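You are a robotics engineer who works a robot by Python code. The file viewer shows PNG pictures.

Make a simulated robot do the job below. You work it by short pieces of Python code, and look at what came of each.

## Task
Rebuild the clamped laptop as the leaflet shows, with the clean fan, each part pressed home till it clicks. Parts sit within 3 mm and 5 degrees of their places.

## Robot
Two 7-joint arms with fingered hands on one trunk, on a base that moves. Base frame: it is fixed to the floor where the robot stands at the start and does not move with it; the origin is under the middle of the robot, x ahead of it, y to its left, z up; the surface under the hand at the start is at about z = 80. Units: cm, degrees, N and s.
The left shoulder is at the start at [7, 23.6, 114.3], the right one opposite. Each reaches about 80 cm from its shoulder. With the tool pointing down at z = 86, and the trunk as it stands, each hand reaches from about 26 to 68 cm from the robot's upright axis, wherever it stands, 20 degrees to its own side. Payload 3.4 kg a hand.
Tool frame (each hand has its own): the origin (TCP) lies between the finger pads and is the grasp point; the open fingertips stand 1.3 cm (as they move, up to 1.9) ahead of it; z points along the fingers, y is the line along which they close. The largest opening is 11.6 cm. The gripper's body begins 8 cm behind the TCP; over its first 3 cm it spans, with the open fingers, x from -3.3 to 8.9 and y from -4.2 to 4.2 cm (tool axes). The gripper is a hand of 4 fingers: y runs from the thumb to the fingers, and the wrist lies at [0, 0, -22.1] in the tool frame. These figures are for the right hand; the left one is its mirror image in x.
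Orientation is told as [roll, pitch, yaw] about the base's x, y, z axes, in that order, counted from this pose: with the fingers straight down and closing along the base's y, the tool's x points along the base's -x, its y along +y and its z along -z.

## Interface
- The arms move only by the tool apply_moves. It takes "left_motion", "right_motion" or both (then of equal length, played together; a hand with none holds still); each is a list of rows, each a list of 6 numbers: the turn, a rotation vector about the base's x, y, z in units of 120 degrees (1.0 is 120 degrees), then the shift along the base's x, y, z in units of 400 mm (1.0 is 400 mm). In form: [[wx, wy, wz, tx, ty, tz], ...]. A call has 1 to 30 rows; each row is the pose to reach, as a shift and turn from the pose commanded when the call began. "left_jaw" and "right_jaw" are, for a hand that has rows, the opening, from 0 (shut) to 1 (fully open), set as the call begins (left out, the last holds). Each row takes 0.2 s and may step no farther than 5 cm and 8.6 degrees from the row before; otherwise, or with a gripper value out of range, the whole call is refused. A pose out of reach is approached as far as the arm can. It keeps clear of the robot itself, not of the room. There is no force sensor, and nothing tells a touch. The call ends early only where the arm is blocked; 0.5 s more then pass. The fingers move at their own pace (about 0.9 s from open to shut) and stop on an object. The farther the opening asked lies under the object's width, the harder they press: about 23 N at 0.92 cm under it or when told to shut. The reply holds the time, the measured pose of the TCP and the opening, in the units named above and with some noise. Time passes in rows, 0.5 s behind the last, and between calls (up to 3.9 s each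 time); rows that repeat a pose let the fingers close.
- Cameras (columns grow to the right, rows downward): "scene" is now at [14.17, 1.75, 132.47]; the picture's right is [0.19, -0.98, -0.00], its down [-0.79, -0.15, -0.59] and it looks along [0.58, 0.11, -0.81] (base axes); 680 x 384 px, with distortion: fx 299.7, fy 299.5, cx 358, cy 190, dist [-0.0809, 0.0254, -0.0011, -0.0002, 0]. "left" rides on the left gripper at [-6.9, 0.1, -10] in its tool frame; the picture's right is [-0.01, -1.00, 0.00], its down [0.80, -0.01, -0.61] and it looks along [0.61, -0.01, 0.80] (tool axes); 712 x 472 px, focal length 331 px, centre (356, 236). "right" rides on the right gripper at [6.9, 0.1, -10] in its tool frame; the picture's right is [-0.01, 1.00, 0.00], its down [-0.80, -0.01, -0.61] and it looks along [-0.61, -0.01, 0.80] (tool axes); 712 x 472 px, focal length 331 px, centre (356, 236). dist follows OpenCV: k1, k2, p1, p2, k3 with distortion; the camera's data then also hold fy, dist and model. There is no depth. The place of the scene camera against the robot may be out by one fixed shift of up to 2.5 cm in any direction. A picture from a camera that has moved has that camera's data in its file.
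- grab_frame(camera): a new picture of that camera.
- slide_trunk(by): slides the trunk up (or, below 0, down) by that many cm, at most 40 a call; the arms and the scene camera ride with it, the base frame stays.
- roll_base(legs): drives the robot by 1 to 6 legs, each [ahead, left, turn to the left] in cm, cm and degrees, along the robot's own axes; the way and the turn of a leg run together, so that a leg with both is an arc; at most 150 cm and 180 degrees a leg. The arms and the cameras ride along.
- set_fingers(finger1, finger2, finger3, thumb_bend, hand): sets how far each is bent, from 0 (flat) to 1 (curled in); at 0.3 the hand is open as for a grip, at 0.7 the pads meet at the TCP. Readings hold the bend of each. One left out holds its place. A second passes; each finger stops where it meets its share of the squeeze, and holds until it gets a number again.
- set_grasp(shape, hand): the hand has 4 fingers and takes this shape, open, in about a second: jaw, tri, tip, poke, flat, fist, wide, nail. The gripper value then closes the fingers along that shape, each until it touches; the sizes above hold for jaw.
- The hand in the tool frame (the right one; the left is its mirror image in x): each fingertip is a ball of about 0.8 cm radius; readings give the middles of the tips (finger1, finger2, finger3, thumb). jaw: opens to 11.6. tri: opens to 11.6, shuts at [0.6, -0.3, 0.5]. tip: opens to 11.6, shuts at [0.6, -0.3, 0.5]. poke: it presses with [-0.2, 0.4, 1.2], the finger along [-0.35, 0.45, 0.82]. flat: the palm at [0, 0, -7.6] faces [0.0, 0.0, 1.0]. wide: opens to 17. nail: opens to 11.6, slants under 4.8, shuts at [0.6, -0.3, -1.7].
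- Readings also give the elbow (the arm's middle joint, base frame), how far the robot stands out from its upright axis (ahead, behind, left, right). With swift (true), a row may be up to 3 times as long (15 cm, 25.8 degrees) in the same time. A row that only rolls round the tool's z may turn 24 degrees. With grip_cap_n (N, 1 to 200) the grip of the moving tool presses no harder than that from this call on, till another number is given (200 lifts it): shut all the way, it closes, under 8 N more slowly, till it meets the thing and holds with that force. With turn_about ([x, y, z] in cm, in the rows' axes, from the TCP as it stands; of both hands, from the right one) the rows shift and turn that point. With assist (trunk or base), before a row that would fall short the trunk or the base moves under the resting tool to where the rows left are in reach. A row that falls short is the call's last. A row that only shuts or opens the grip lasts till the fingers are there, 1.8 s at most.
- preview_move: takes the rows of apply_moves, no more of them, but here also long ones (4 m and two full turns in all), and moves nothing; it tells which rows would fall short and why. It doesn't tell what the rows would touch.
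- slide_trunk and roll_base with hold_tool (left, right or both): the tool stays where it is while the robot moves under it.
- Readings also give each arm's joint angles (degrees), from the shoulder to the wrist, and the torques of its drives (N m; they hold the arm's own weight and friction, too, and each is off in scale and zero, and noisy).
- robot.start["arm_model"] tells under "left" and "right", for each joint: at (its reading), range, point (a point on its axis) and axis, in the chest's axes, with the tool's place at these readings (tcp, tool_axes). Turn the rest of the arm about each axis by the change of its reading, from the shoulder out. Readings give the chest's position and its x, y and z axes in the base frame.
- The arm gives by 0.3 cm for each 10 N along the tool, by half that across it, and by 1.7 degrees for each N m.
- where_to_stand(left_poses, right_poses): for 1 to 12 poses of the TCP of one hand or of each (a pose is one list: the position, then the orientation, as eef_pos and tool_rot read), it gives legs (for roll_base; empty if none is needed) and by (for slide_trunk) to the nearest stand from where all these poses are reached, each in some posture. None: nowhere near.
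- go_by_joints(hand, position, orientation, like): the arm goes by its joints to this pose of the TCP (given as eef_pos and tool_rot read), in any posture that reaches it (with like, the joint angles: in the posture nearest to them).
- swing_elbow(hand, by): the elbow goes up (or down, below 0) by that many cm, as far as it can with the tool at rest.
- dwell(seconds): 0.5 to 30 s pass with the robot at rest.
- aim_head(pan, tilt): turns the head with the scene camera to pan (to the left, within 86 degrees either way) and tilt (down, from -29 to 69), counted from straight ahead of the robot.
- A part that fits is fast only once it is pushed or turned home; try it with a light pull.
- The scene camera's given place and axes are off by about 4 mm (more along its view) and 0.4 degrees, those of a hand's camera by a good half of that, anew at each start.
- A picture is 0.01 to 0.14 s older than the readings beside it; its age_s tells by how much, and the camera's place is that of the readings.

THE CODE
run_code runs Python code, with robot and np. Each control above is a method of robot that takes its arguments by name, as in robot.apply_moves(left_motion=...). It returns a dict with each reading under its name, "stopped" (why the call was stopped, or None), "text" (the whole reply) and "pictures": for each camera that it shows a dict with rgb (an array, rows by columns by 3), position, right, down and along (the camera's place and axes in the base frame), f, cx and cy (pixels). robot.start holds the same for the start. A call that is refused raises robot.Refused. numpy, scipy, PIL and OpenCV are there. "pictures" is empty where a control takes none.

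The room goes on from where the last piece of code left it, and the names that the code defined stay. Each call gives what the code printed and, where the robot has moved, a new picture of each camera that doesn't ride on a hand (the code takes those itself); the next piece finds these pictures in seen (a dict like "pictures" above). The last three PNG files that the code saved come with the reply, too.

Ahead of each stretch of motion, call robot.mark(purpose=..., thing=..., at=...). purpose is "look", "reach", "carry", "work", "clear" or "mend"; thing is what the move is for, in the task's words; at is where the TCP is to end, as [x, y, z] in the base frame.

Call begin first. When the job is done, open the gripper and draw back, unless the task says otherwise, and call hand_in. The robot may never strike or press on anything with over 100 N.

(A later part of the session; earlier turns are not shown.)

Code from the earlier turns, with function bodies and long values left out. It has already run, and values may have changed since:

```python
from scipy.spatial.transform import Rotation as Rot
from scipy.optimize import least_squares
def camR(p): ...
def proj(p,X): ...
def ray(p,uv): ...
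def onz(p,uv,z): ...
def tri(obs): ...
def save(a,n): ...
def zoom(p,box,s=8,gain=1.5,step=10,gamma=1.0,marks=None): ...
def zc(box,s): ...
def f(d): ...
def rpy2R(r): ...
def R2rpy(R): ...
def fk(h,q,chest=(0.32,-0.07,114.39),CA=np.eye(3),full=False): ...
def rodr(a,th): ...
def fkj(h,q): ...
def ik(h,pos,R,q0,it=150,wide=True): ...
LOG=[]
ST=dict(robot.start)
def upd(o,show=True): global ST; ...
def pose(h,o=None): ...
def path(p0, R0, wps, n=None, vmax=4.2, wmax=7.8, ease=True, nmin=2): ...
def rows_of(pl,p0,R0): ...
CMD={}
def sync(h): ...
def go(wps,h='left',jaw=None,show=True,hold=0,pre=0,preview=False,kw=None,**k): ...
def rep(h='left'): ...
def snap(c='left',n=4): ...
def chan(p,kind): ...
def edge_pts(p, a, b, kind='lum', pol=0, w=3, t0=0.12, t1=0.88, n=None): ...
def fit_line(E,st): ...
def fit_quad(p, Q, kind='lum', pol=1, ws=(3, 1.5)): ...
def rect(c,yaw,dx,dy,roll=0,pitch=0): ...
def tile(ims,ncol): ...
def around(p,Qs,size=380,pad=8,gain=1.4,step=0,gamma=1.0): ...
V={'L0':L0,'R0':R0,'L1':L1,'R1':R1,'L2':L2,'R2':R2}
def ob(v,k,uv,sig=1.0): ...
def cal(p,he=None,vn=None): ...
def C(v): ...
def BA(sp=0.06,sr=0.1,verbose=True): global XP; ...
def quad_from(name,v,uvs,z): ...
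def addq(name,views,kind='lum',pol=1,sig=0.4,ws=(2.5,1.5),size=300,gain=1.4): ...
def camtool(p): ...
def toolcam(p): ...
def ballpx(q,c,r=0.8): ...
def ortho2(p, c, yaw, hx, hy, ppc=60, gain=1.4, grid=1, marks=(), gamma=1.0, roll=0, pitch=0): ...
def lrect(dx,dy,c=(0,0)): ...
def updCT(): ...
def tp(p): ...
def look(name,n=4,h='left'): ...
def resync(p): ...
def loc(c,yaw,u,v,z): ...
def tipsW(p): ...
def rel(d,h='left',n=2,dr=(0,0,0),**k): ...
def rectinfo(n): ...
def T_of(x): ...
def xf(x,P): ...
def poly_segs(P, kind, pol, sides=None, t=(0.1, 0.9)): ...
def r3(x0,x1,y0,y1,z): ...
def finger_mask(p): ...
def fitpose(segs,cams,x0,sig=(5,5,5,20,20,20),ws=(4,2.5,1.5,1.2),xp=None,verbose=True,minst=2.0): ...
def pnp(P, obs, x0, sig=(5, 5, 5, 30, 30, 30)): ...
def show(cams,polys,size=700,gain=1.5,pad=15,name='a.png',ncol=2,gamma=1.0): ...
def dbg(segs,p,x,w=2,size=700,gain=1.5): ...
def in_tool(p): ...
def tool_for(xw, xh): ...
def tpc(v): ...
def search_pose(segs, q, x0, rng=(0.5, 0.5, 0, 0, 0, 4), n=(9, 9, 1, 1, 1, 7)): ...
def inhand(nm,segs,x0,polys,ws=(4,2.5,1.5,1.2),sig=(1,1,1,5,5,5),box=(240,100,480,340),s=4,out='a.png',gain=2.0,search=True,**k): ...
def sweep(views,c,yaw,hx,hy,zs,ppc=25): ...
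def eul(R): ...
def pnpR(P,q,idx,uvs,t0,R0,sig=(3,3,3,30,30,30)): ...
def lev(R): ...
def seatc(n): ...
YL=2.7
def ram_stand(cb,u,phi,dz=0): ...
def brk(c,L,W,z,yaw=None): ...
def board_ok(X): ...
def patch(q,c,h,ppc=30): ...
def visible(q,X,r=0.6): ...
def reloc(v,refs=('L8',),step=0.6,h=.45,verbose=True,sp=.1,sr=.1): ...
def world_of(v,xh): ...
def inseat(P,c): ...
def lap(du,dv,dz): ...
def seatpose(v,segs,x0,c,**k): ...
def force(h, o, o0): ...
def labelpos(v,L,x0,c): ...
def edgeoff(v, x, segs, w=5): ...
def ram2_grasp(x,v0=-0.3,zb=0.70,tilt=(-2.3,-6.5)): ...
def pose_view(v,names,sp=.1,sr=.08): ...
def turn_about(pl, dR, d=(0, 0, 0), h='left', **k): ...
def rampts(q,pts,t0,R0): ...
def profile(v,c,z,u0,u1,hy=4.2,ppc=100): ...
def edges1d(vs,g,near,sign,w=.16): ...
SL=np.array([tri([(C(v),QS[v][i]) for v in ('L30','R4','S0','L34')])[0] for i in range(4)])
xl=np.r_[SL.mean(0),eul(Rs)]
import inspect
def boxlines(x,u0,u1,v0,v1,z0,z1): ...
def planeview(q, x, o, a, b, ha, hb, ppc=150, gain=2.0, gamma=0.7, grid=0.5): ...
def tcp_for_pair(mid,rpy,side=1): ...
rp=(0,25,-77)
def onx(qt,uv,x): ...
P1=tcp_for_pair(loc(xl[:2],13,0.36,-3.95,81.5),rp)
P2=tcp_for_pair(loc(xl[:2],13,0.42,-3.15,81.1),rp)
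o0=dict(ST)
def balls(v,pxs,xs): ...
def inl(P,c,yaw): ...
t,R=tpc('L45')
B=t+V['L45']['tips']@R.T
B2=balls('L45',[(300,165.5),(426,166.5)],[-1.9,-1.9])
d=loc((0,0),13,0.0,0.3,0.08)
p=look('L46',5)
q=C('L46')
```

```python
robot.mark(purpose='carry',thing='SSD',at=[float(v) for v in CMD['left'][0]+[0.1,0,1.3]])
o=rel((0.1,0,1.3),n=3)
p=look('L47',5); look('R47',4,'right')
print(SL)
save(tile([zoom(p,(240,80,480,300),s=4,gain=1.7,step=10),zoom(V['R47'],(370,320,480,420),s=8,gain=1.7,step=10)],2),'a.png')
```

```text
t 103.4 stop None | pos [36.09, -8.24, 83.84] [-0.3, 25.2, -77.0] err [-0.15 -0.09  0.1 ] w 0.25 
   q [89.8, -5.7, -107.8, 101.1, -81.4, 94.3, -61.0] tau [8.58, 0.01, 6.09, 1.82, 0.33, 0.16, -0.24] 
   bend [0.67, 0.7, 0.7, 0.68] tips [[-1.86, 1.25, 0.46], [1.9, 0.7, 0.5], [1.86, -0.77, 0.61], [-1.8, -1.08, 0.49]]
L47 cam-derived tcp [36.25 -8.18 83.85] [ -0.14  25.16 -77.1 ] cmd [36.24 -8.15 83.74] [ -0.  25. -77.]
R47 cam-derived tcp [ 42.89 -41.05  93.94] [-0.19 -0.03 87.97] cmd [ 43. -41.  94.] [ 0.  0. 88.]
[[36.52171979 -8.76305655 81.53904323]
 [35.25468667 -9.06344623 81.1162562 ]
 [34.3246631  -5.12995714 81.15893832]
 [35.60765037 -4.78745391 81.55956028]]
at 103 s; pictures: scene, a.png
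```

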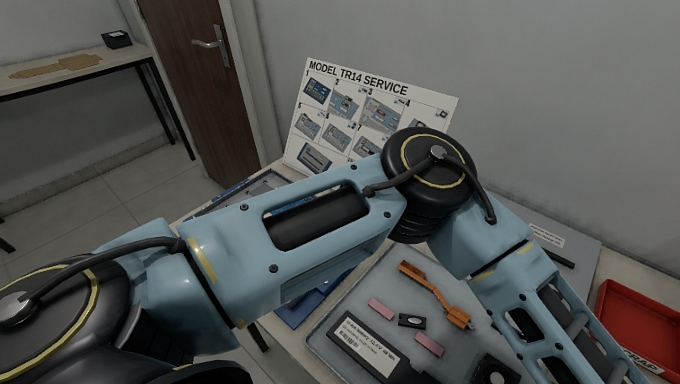

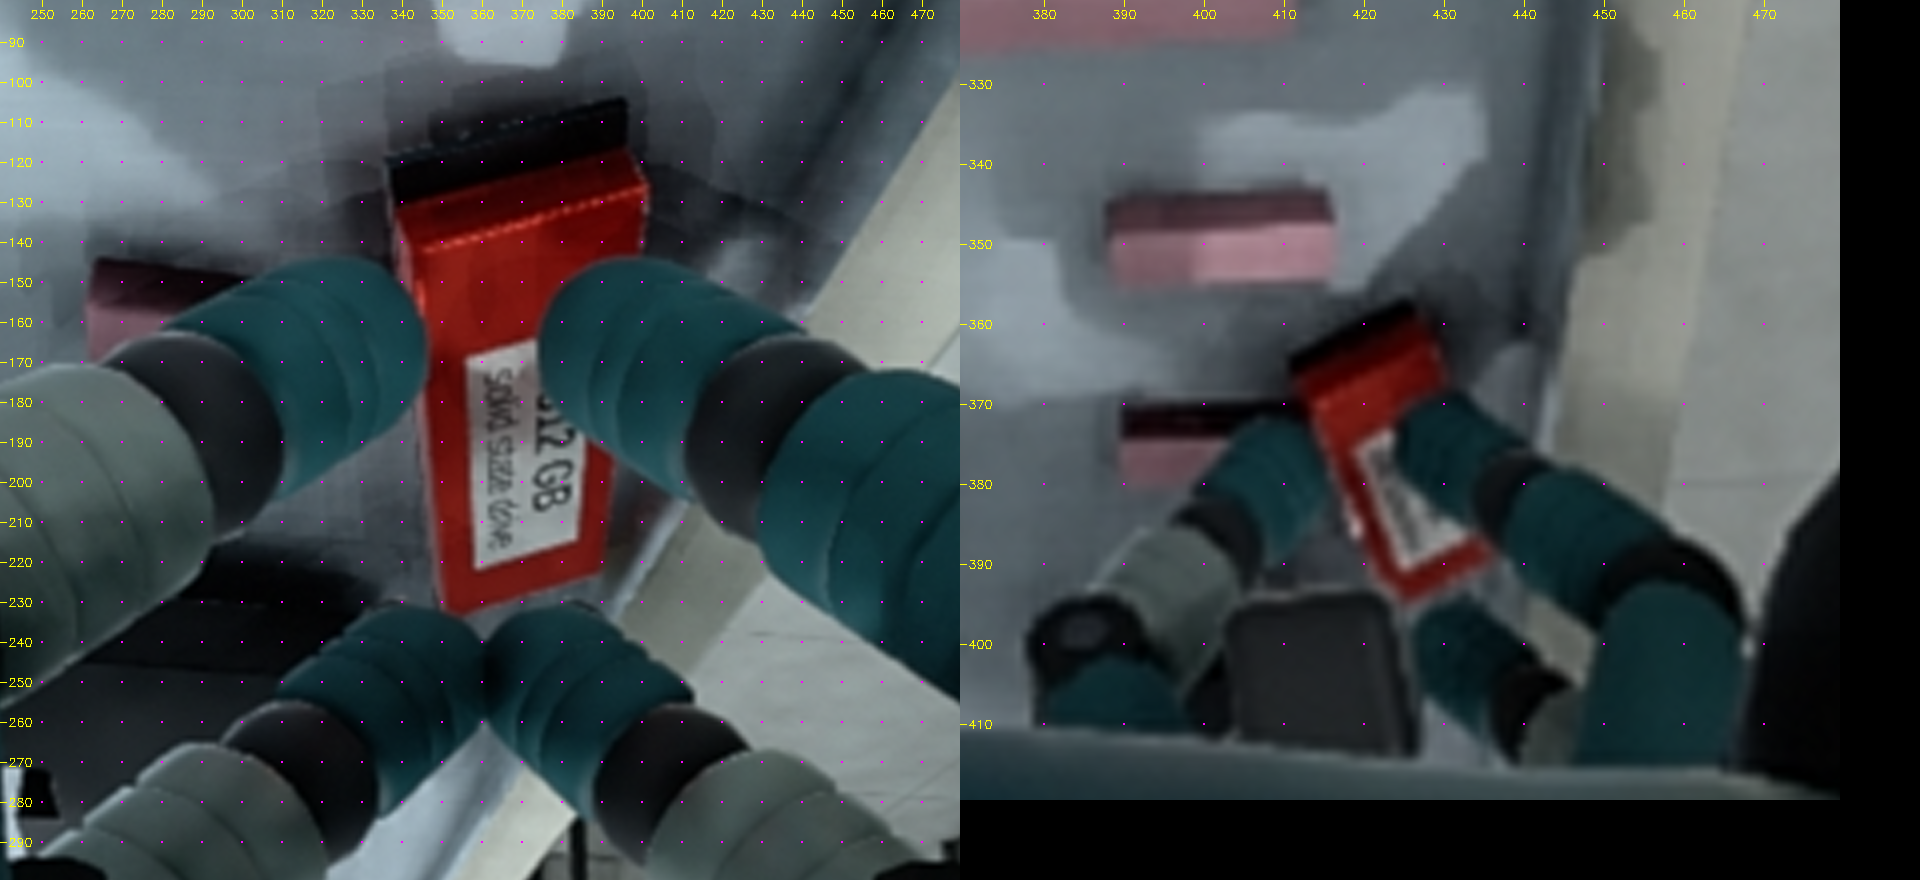

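```python
LAB=np.array([[.69,2.03,0],[.69,-2.03,0],[-.69,-2.03,0],[-.69,2.03,0]])
TOP=np.array([[1.06,3.15,0],[1.06,-3.55,0],[-1.06,-3.55,0],[-1.06,3.15,0]])
ssegs=poly_segs(LAB,'g',1)+poly_segs(TOP,'r',1,sides=[2,3]) if False else None
```

```text
at 103 s; pictures: none, as the robot has not moved
```

```python
ssegs=poly_segs(LAB,'green',1)+poly_segs(TOP,'rg',1,sides=[2,3])+poly_segs(TOP,'red',1,sides=[1])
XS={}
ims=[]
for v,x0 in [('L45',xl),('L46',xl+[0.1,0,0,0,-2,3]),('L47',xl+[0.05,0,0,0,-1,1])]:
    q=C(v); x1=search_pose(ssegs,q,x0,rng=(.25,.25,0,0,0,4),n=(7,7,1,1,1,7))
    XS[v]=fitpose(ssegs,[q],x1,ws=(2.5,1.5,1.2),sig=(1,1,.2,3,10,10))
    ims.append(zoom(q,(300,90,440,270),s=4,gain=1.7,step=0,marks=[proj(q,xf(XS[v],LAB))]+[proj(q,a) for a in boxlines(XS[v],-1.06,1.06,-3.55,3.15,-0.7,0)]))
save(tile(ims,3),'a.png')
t,R=tpc('L47'); B=t+V['L47']['tips']@R.T; print(B.round(2))
q=C('R47'); circ=lambda q,b,r=0.75:proj(q,b+r*(np.cos(np.linspace(0,6.283,30))[:,None]*q['right']+np.sin(np.linspace(0,6.283,30))[:,None]*q['down']))
save(zoom(q,(385,340,465,420),s=12,gain=2,step=10,marks=[circ(q,b) for b in B]+[proj(q,xf(XS['L47'],LAB)),proj(q,xf(XS['L47'],TOP))]),'b.png')
```

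```text
pose [ 35.394  -6.892  81.286   0.928 -19.758  12.667] sd [0.017 0.055 0.037 0.233 0.456 0.205] n 193 rms 0.49
pose [ 35.311  -6.503  81.327   5.665 -22.302  13.293] sd [0.02  0.067 0.04  0.565 0.5   0.325] n 132 rms 0.35
pose [ 35.418  -6.778  81.473   0.546 -20.894  14.768] sd [0.017 0.053 0.042 0.257 0.481 0.173] n 134 rms 0.56
[[37.8  -9.35 82.64]
 [36.5  -6.14 84.2 ]
 [35.07 -6.46 84.09]
 [35.51 -9.81 82.64]]
at 103 s; pictures: a.png, b.png
```

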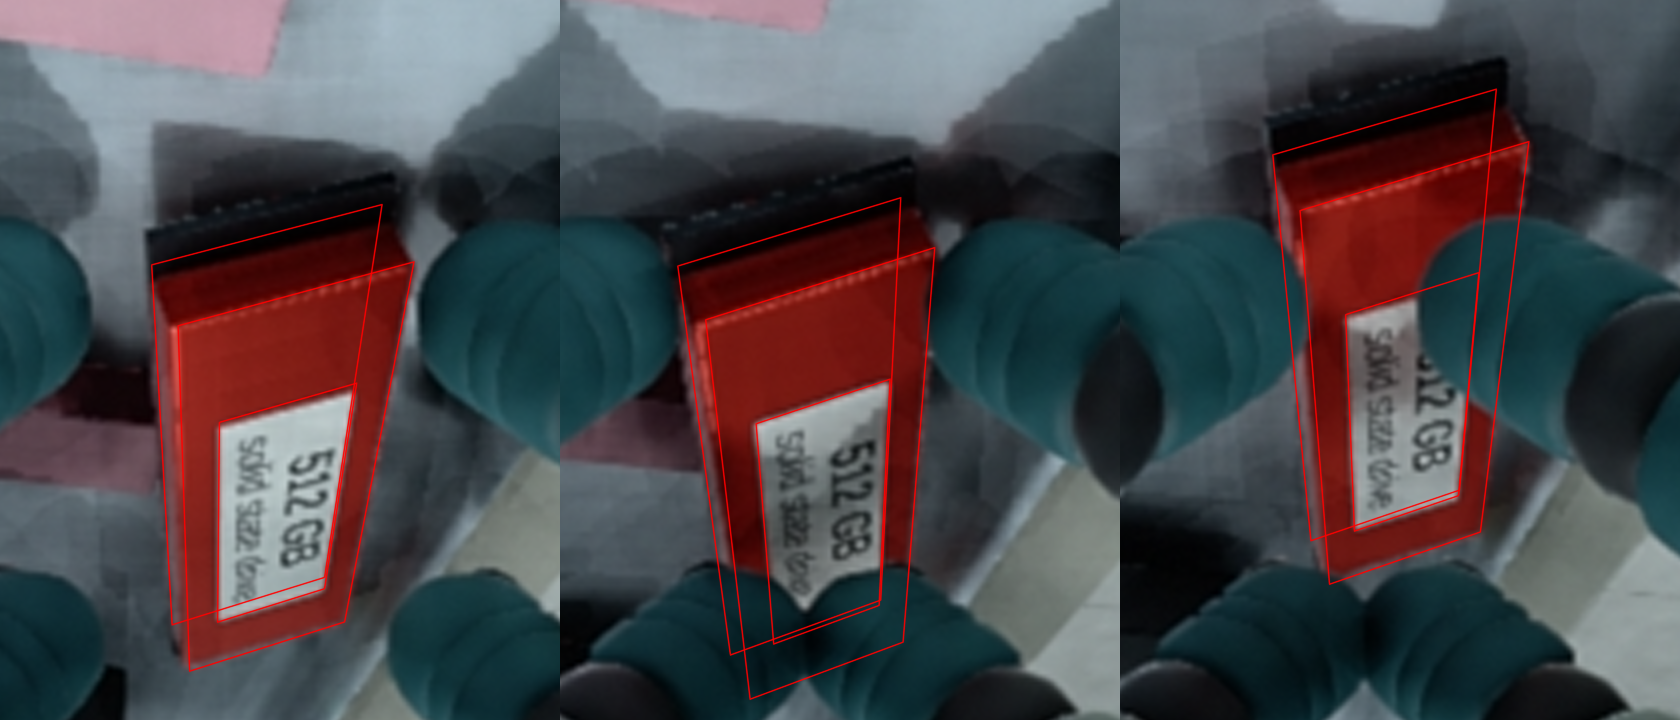

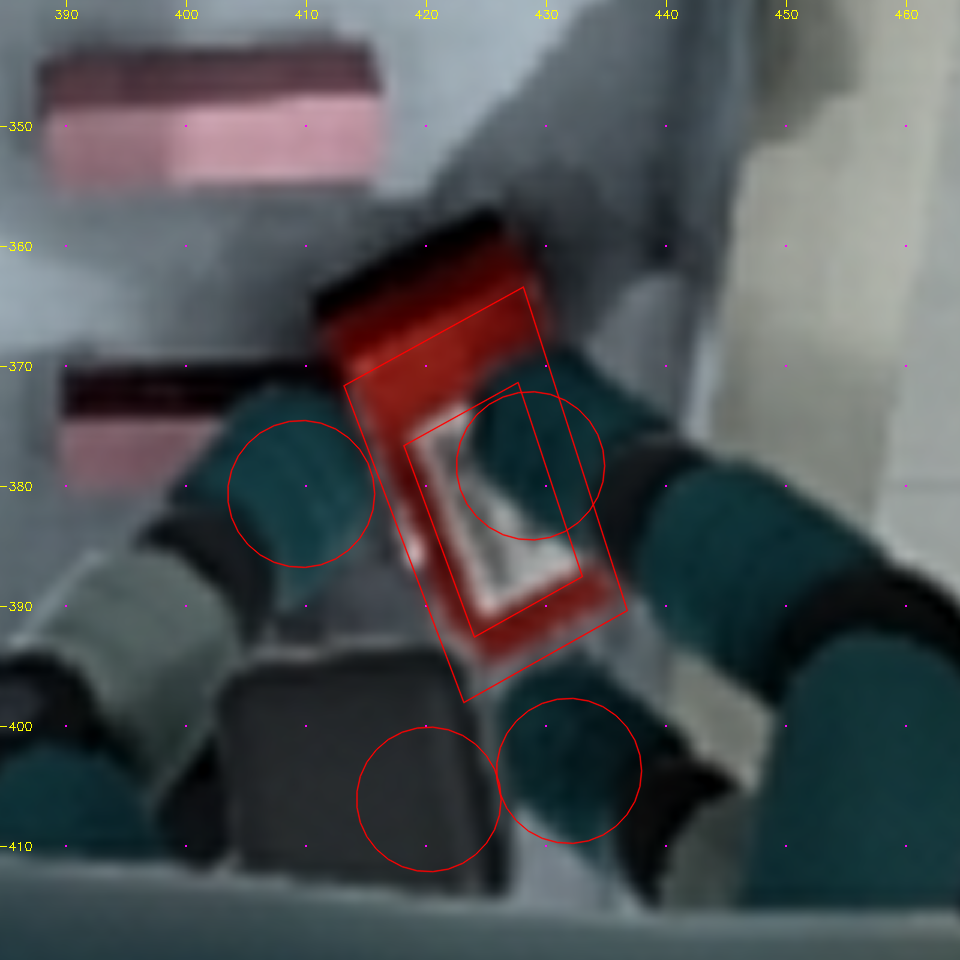

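```python
c=(35.40,-6.68); ys=14.8; rp=(0,25,ys-90)
A1=tcp_for_pair(loc(c,ys,0.40,-3.15,82.6),rp); A2=tcp_for_pair(loc(c,ys,0.42,-3.15,81.4),rp)
rp3=(0,25,ys-90+3); A3=tcp_for_pair(loc(c,ys,0.85,-3.0,81.1),rp3)
print(CMD['left'][0],A1,A2,A3)
robot.mark(purpose='mend',thing='SSD',at=[float(v) for v in A3])
o0=dict(ST)
o=go([(A1,rp),(A2,rp),(A3,rp3)],n=7,pre=1,jaw=2.7/11.6,kw=dict(grip_cap_n=14))
print(force('left',ST,o0))
p=look('L48',5); q=C('L48')
x0=np.array([35.6,-6.65,81.35,0,-24,18.]); x1=search_pose(ssegs,q,x0,rng=(.4,.3,0,0,0,5),n=(9,7,1,1,1,7))
XS['L48']=fitpose(ssegs,[q],x1,ws=(2.5,1.5,1.2),sig=(1,1,.1,3,10,10))
t,R=tpc('L48'); B=t+V['L48']['tips']@R.T; print(inl(B,XS['L48'],XS['L48'][5]).round(2))
save(zoom(p,(240,80,480,300),s=6,gain=1.7,step=10,marks=[proj(q,xf(XS['L48'],LAB))]),'a.png')
```

```text
[36.23769783 -8.14649655 83.73612859] [36.2054878  -8.16275881 83.85612859] [36.22482427 -8.15764989 82.65612859] [36.5263307  -7.92498257 82.35612859]
t 105.9 stop None | pos [36.28, -8.09, 82.67] [-0.4, 25.2, -72.5] err [-0.25 -0.17  0.31] w 2.68 
   q [88.2, -5.0, -108.9, 99.3, -81.2, 93.0, -58.9] tau [7.62, 1.36, 4.71, 1.05, -0.3, -0.11, -0.14] 
   bend [0.61, 0.61, 0.61, 0.61] tips [[-1.88, 2.12, 0.47], [1.9, 2.16, 0.42], [1.93, -2.13, 0.47], [-1.81, -2.2, 0.45]]
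[-1.9 -0.7  6. ]
L48 cam-derived tcp [36.27 -8.1  82.63] [ -0.59  25.21 -72.53] cmd [36.53 -7.92 82.36] [  0.   25.  -72.2]
pose [ 35.314  -6.657  81.352   0.975 -21.308  16.434] sd [0.023 0.055 0.038 0.244 0.443 0.224] n 187 rms 0.49
[[ 2.65 -3.11 81.38]
 [ 2.62  0.29 83.04]
 [-1.67  0.24 83.05]
 [-1.67 -3.15 81.47]]
at 106 s; pictures: scene, a.png
```

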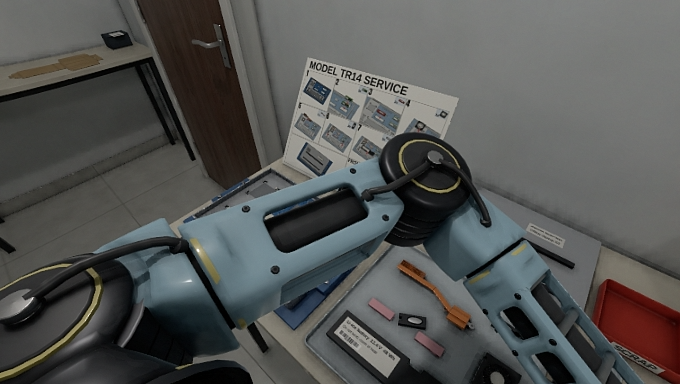

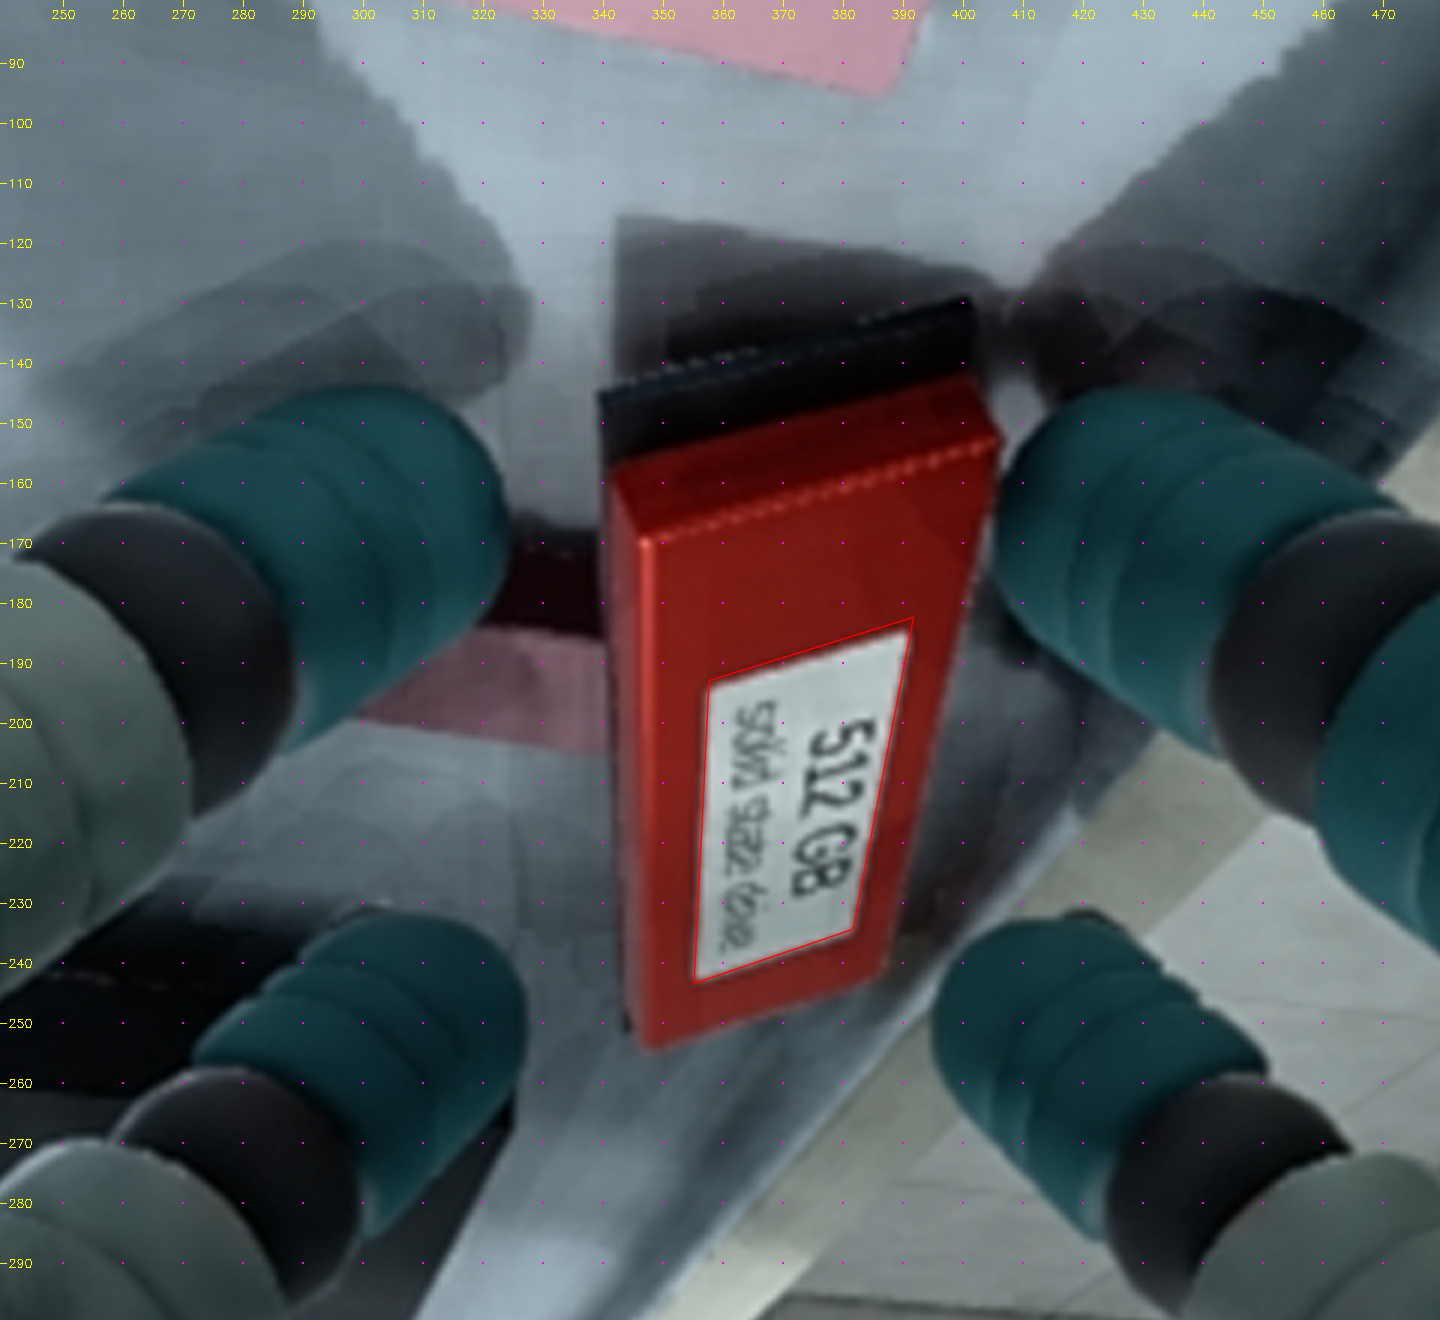

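```python
q=C('L44')
# foam p4 in L44: top edge, base edge, shadow edge (pixel rows at column 320)
for zf in (80.2,80.3,80.45):
    base=onz(q,(320,32.3),zf); sh=onz(q,(320,21.5),zf)
    # height of top edge: same y' as base
    hs=np.linspace(.3,1.2,91); e=[abs(inl(onz(q,(320,45.0),zf+h),(0,0),YL)[0,1]-inl(base,(0,0),YL)[0,1]) for h in hs]; h=hs[np.argmin(e)]
    sl=(inl(sh,(0,0),YL)[0,1]-inl(base,(0,0),YL)[0,1])/h
    q8=C('L48'); out=[]
    for top,shd in [((301,143.5),(303,119.5)),((429,144),(425,120))]:
        S=inl(onz(q8,shd,zf),(0,0),YL)[0]; a=inl(onz(q8,top,zf),(0,0),YL)[0]; b=inl(q8['position'],(0,0),YL)[0]
        m=(b[1]-a[1])/(b[2]-a[2]); r=.78
        # centre: y = a_y + m*h + r*sqrt(1+m^2) ; y = S_y - sl*h + r*sqrt(1+sl^2)
        hh=(S[1]+r*np.hypot(1,sl)-a[1]-r*np.hypot(1,m))/(m+sl); out.append(round(hh,2))
    print(zf,'foam h',h.round(2),'slope',sl.round(2),'ball centre heights',out)
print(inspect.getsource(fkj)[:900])
```

```text
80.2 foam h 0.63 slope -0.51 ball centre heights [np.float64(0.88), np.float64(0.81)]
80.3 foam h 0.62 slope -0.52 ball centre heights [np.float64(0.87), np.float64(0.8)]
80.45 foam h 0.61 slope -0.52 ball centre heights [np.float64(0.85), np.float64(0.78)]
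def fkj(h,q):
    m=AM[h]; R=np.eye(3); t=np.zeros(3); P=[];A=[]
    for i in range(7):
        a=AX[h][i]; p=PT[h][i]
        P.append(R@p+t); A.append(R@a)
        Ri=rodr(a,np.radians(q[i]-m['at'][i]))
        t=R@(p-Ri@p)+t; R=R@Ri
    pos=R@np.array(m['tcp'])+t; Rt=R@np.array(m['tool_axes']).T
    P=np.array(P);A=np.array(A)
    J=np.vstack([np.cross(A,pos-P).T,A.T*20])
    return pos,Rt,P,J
at 106 s; pictures: none, as the robot has not moved
```

```python
robot.mark(purpose='mend',thing='SSD',at=[36.36,-8.0,82.6])
o=go([((36.36,-8.0,82.6),rp3)],n=1,hold=5,jaw=0,kw=dict(grip_cap_n=14))
print(force('left',ST,o0))
p=look('L49',5); q=C('L49')
save(zoom(p,(240,80,480,300),s=6,gain=1.7,step=10),'a.png')
```

```text
t 107.7 stop None | pos [36.12, -8.28, 82.67] [-0.4, 25.2, -72.3] err [-0.24 -0.28  0.07] w 1.08 
   q [88.4, -5.2, -108.7, 99.4, -81.1, 93.2, -58.5] tau [7.68, 0.5, 5.66, 1.73, 0.23, -0.19, -0.27] 
   bend [0.65, 0.71, 0.71, 0.65] tips [[-1.95, 1.62, 0.39], [1.88, 0.57, 0.42], [1.84, -0.67, 0.48], [-1.91, -1.28, 0.3]]
[-0.1  0.2  3.1]
L49 cam-derived tcp [36.25 -8.17 82.71] [ -0.3   25.2  -72.41] cmd [36.36 -8.   82.6 ] [  0.   25.  -72.2]
at 108 s; pictures: scene, a.png
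```

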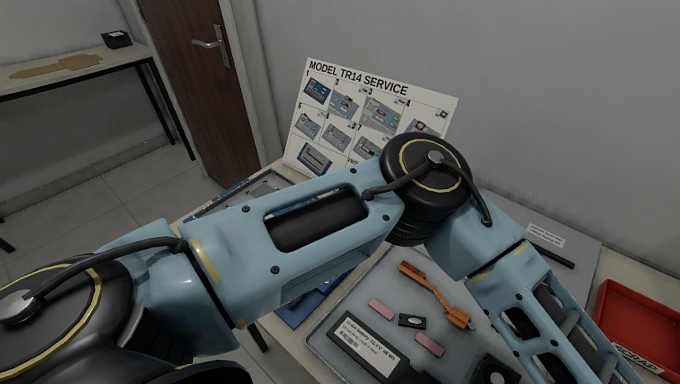

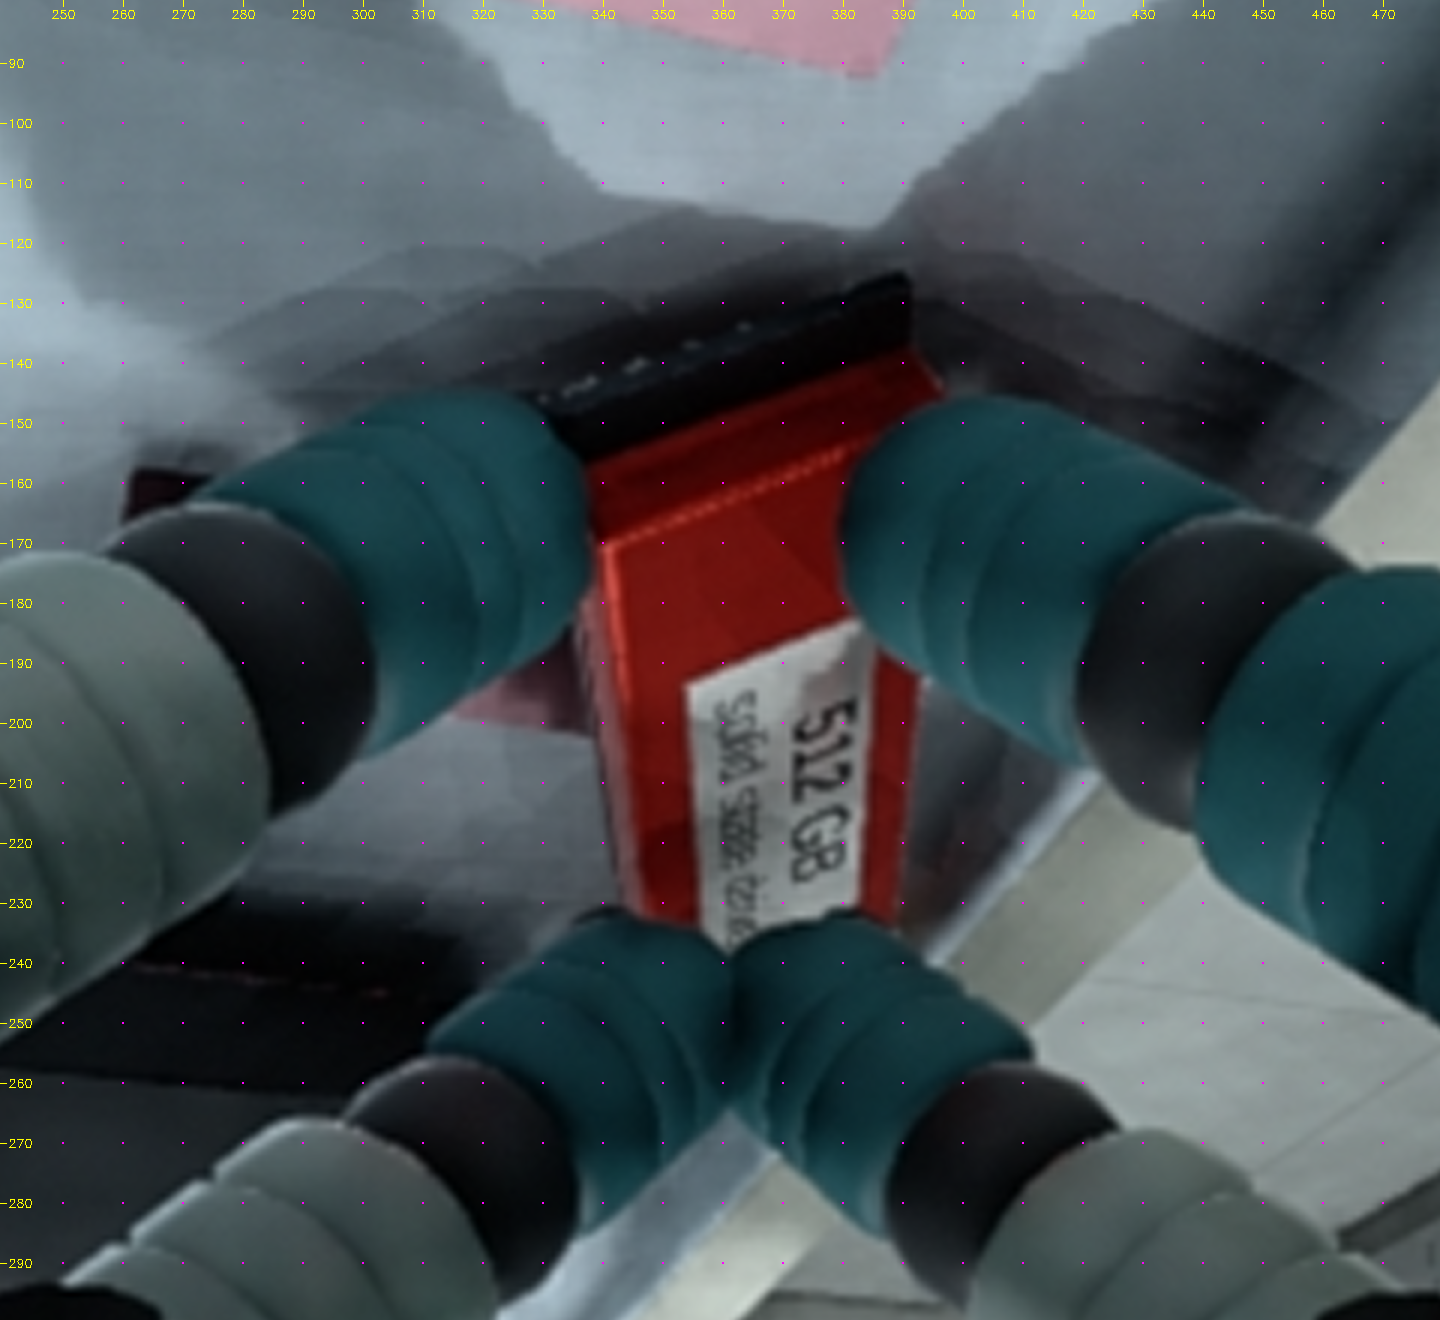

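```python
q=C('L49')
def fitpts(q,P,uv,x0,sig=(2,2,2,30,30,30)):
    P=np.array(P,float); uv=np.array(uv,float); x0=np.array(x0,float)
    r=least_squares(lambda y:np.r_[(proj(q,xf(y,P))-uv).ravel()/.7,(y-x0)/np.array(sig)],x0,x_scale=[.1]*3+[1]*3)
    print(r.x.round(2),'rms',r.fun[:uv.size].std().round(2)); return r.x
P=[[1.06,-3.55,0],[.69,-2.03,0],[-1.06,-3.55,0],[-1.06,-3.55,-.56],[-1.1,-3.9,-.68]]
uv=[(340.5,170.3),(353.8,193.8),(397,146),(391,137.5),(390,124.5)]
x1=fitpts(q,P,uv,XS['L48'],sig=(.5,.3,.3,4,10,10))
XS['L49']=fitpose(ssegs,[q],x1,ws=(2,1.5,1.2),sig=(1,.2,.2,3,10,10))
t,R=tpc('L49'); B=t+(V['L49']['tips']+[0,0,.25])@R.T; Rs,ts=T_of(XS['L49']); print(((B-ts)@Rs).round(2)); print(B.round(2))
print(xf(XS['L49'],np.array([[-1.1,-3.9,-.7],[-1.1,4.1,-.7],[1.1,-3.9,-.7],[1.1,4.1,-.7]])).round(2))
save(zoom(V['L49'],(240,80,480,300),s=6,gain=1.7,step=10,marks=[proj(q,xf(XS['L49'],LAB))]+[proj(q,a) for a in boxlines(XS['L49'],-1.06,1.06,-3.55,3.15,-0.56,0)]),'a.png')
```

```text
[ 35.29  -6.8   81.46   1.93 -25.01  21.34] rms 1.07
pose [ 35.326  -6.601  81.445   5.444 -27.824  17.197] sd [0.031 0.079 0.049 0.627 0.566 0.367] n 118 rms 0.33
[[ 1.74 -3.34 -0.78]
 [ 1.54  0.29  0.81]
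 [ 0.41  0.32  1.33]
 [-0.78 -3.23  0.67]]
[[38.24 -9.1  81.29]
 [36.19 -6.11 82.9 ]
 [35.01 -6.5  82.83]
 [35.48 -9.99 81.4 ]]
[[ 36.   -10.39  79.99]
 [ 33.31  -2.88  80.66]
 [ 37.86  -9.81  81.02]
 [ 35.17  -2.31  81.69]]
at 108 s; pictures: a.png
```

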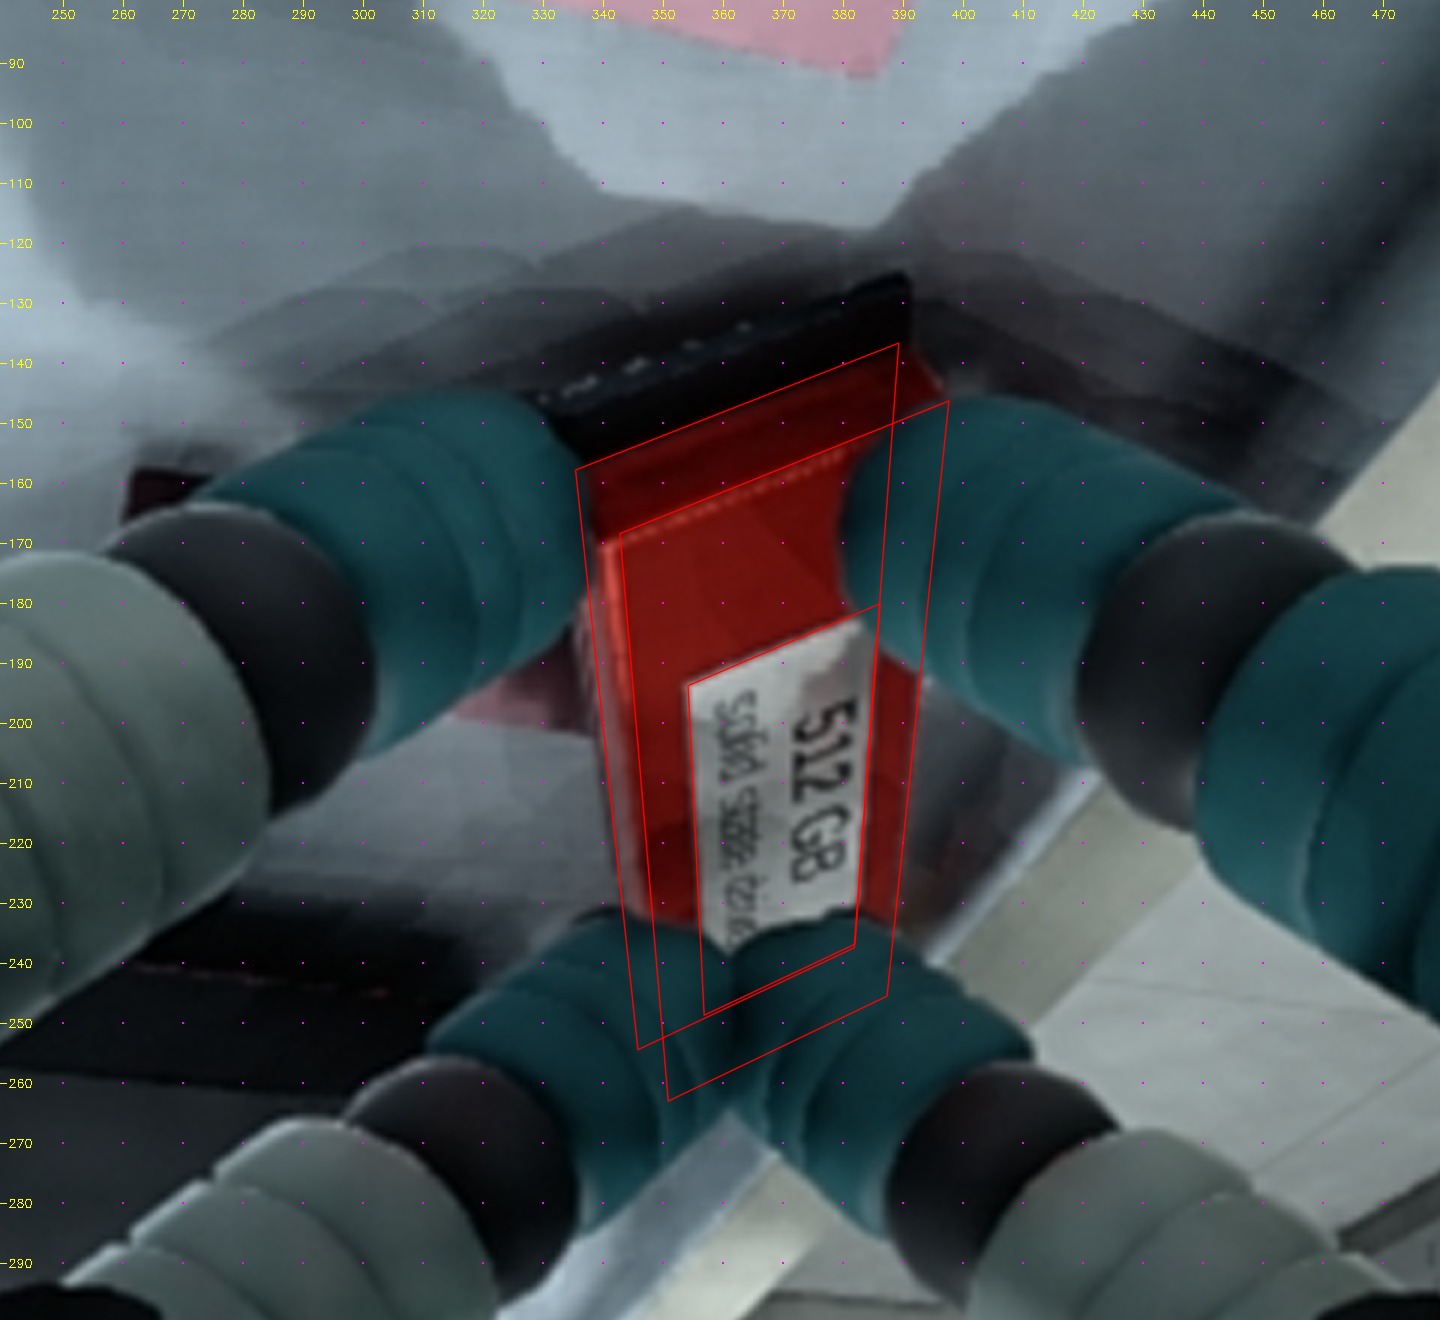

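```python
def tcp_pair(mid,rpy,side=1,dz=.72):
    Rl=Rot.from_euler('xyz',rpy,degrees=True).as_matrix(); return np.array(mid)-Rl@np.array([1.9*side,0,-dz])
t,R=tpc('L49'); mid=t+lev(R)@np.array([1.9,0,-.72]); print(mid.round(2))
rp4=(0,15,-75.5)
M=np.array([36.98,-9.55,81.17]); A4=tcp_pair(M,rp4); print(A4, CMD['left'][0])
robot.mark(purpose='mend',thing='SSD',at=[float(v) for v in A4])
Am=tcp_pair(M+[0,0,.12],(0,21,-74))
o=go([(Am,(0,21,-74)),(A4,rp4)],n=4,pre=1,jaw=3.55/11.6,kw=dict(grip_cap_n=6))
print(force('left',ST,o0))
p=look('L50',5); q=C('L50')
x0=XS['L48']+[0,0,0,0,-2,2]; x1=search_pose(ssegs,q,x0,rng=(.4,.3,0,0,0,5),n=(9,7,1,1,1,7))
XS['L50']=fitpose(ssegs,[q],x1,ws=(2.5,1.5,1.2),sig=(1,1,.1,3,10,10))
t,R=tpc('L50'); B=t+(V['L50']['tips']+[0,0,.27])@R.T; print(inl(B,XS['L50'],XS['L50'][5]).round(2))
save(zoom(p,(240,80,480,300),s=6,gain=1.7,step=10,marks=[proj(q,xf(XS['L50'],LAB))]),'a.png')
```

```text
[36.67 -9.52 81.25]
[36.56714607 -7.9536123  82.35722278] [36.36 -8.   82.6 ]
t 109.8 stop None | pos [36.37, -8.11, 82.39] [-0.2, 15.1, -75.4] err [-0.2  -0.16  0.03] w 3.7 
   q [89.6, 1.7, -108.3, 109.8, -88.4, 85.5, -57.9] tau [7.8, 0.8, 6.16, 2.17, 0.24, -0.09, -0.28] 
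   bend [0.58, 0.58, 0.58, 0.57] tips [[-1.9, 2.65, 0.47], [1.86, 2.55, 0.44], [1.9, -2.67, 0.41], [-1.77, -2.59, 0.33]]
[0.1 0.1 1.4]
L50 cam-derived tcp [36.24 -8.1  82.43] [ -0.13  15.07 -75.58] cmd [36.57 -7.95 82.36] [ -0.   15.  -75.5]
pose [ 35.31   -6.729  81.417   0.835 -24.022  19.763] sd [0.015 0.041 0.038 0.277 0.487 0.206] n 218 rms 0.47
[[ 2.9  -3.48 81.21]
 [ 3.14  0.14 82.22]
 [-2.06  0.65 82.27]
 [-2.31 -2.91 81.4 ]]
at 110 s; pictures: scene, a.png
```

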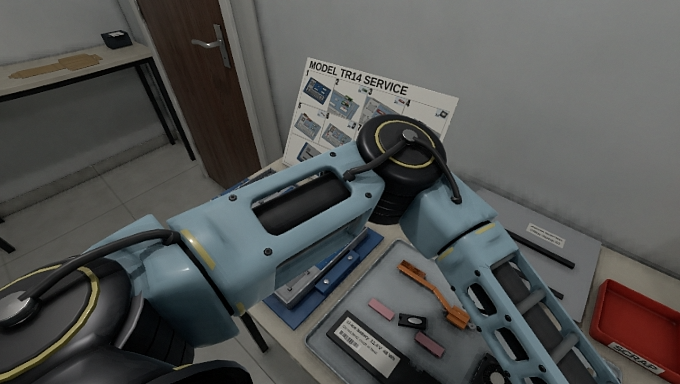

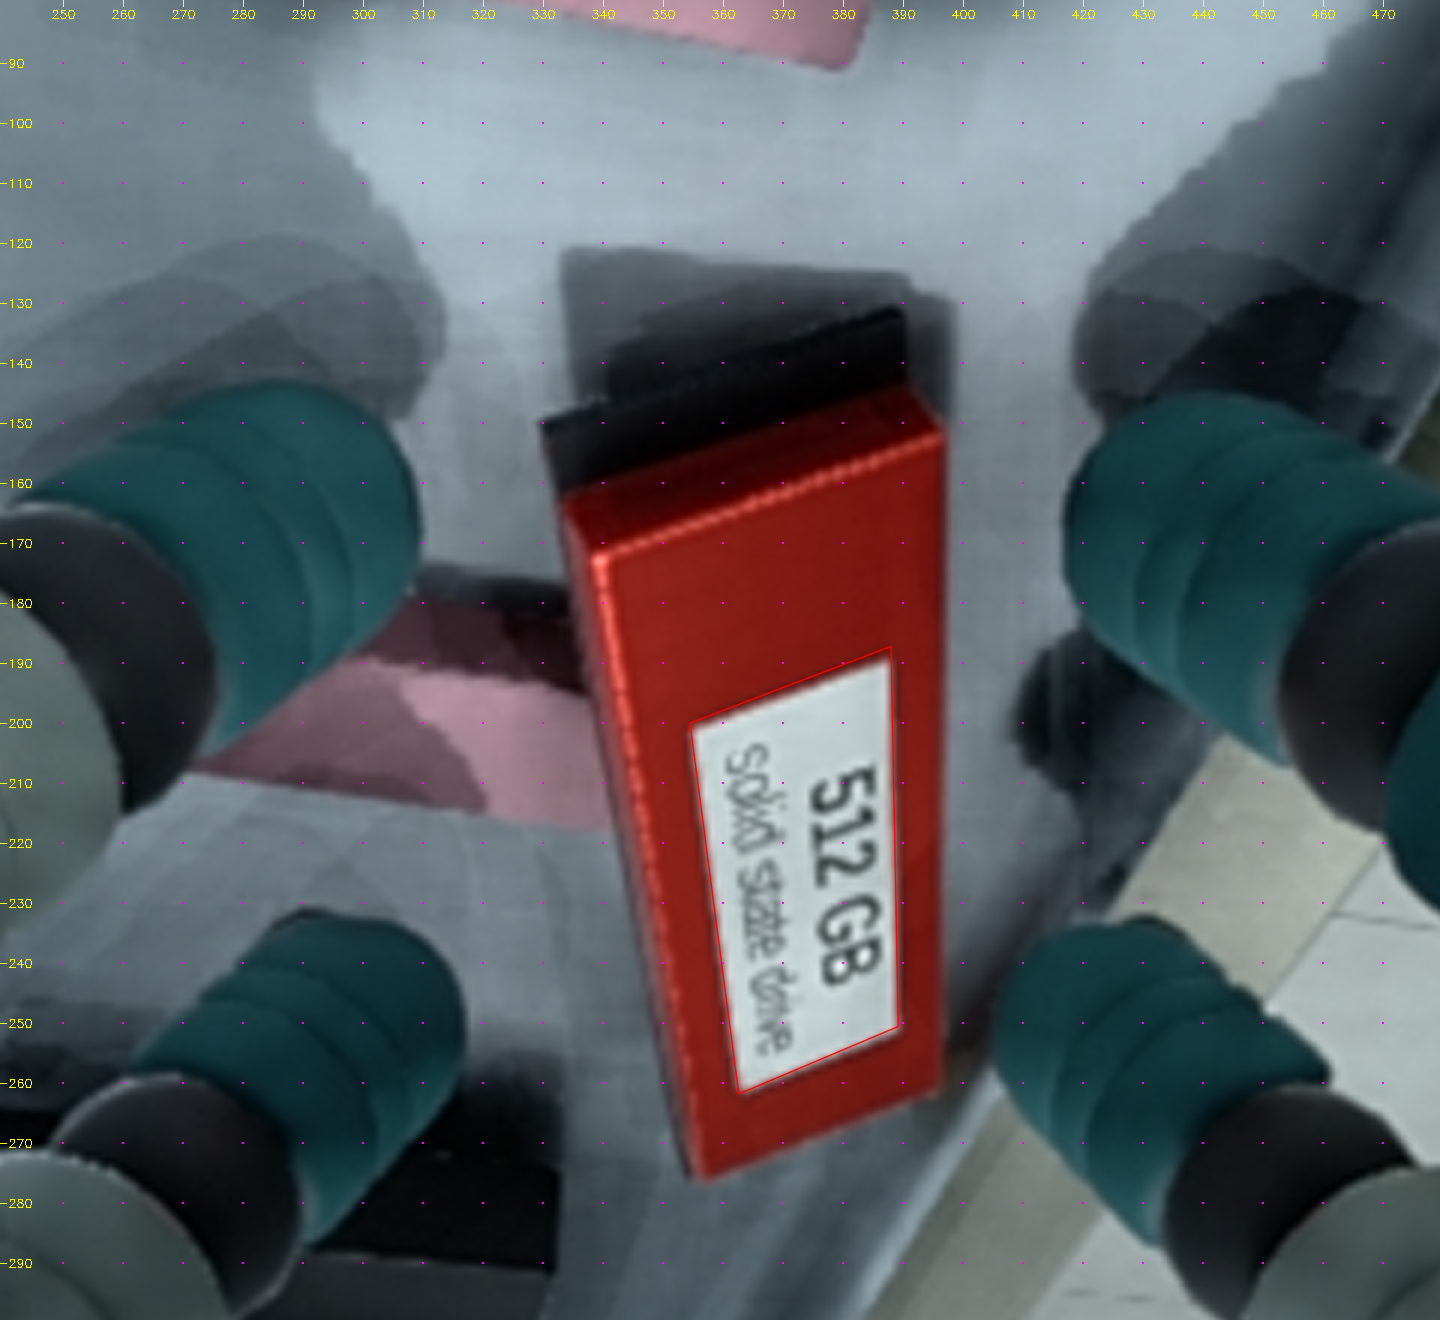

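```python
d=loc((0,0),14.5,0.8,0.22,0.0)
robot.mark(purpose='mend',thing='SSD',at=[float(v) for v in CMD['left'][0]+d])
o=rel(d,n=4,jaw=2.5/11.6,dr=(0,0,2))
print(force('left',ST,o0))
p=look('L51',5); q=C('L51')
save(zoom(p,(240,80,480,300),s=6,gain=1.7,step=10),'a.png')
```

```text
t 111.2 stop None | pos [37.08, -7.59, 82.48] [-0.3, 15.2, -73.4] err [-0.21 -0.05  0.12] w 2.46 
   q [89.7, 3.2, -108.3, 109.4, -88.0, 85.3, -58.0] tau [8.19, 0.28, 6.05, 1.65, 0.25, 0.07, -0.2] 
   bend [0.61, 0.62, 0.61, 0.61] tips [[-1.91, 2.08, 0.46], [1.97, 2.05, 0.42], [1.92, -2.07, 0.46], [-1.82, -2.21, 0.56]]
[-0.2  0.2  1. ]
L51 cam-derived tcp [37.19 -7.51 82.39] [ -0.44  15.24 -73.58] cmd [37.29 -7.54 82.36] [ -0.   15.  -73.5]
at 111 s; pictures: scene, a.png
```

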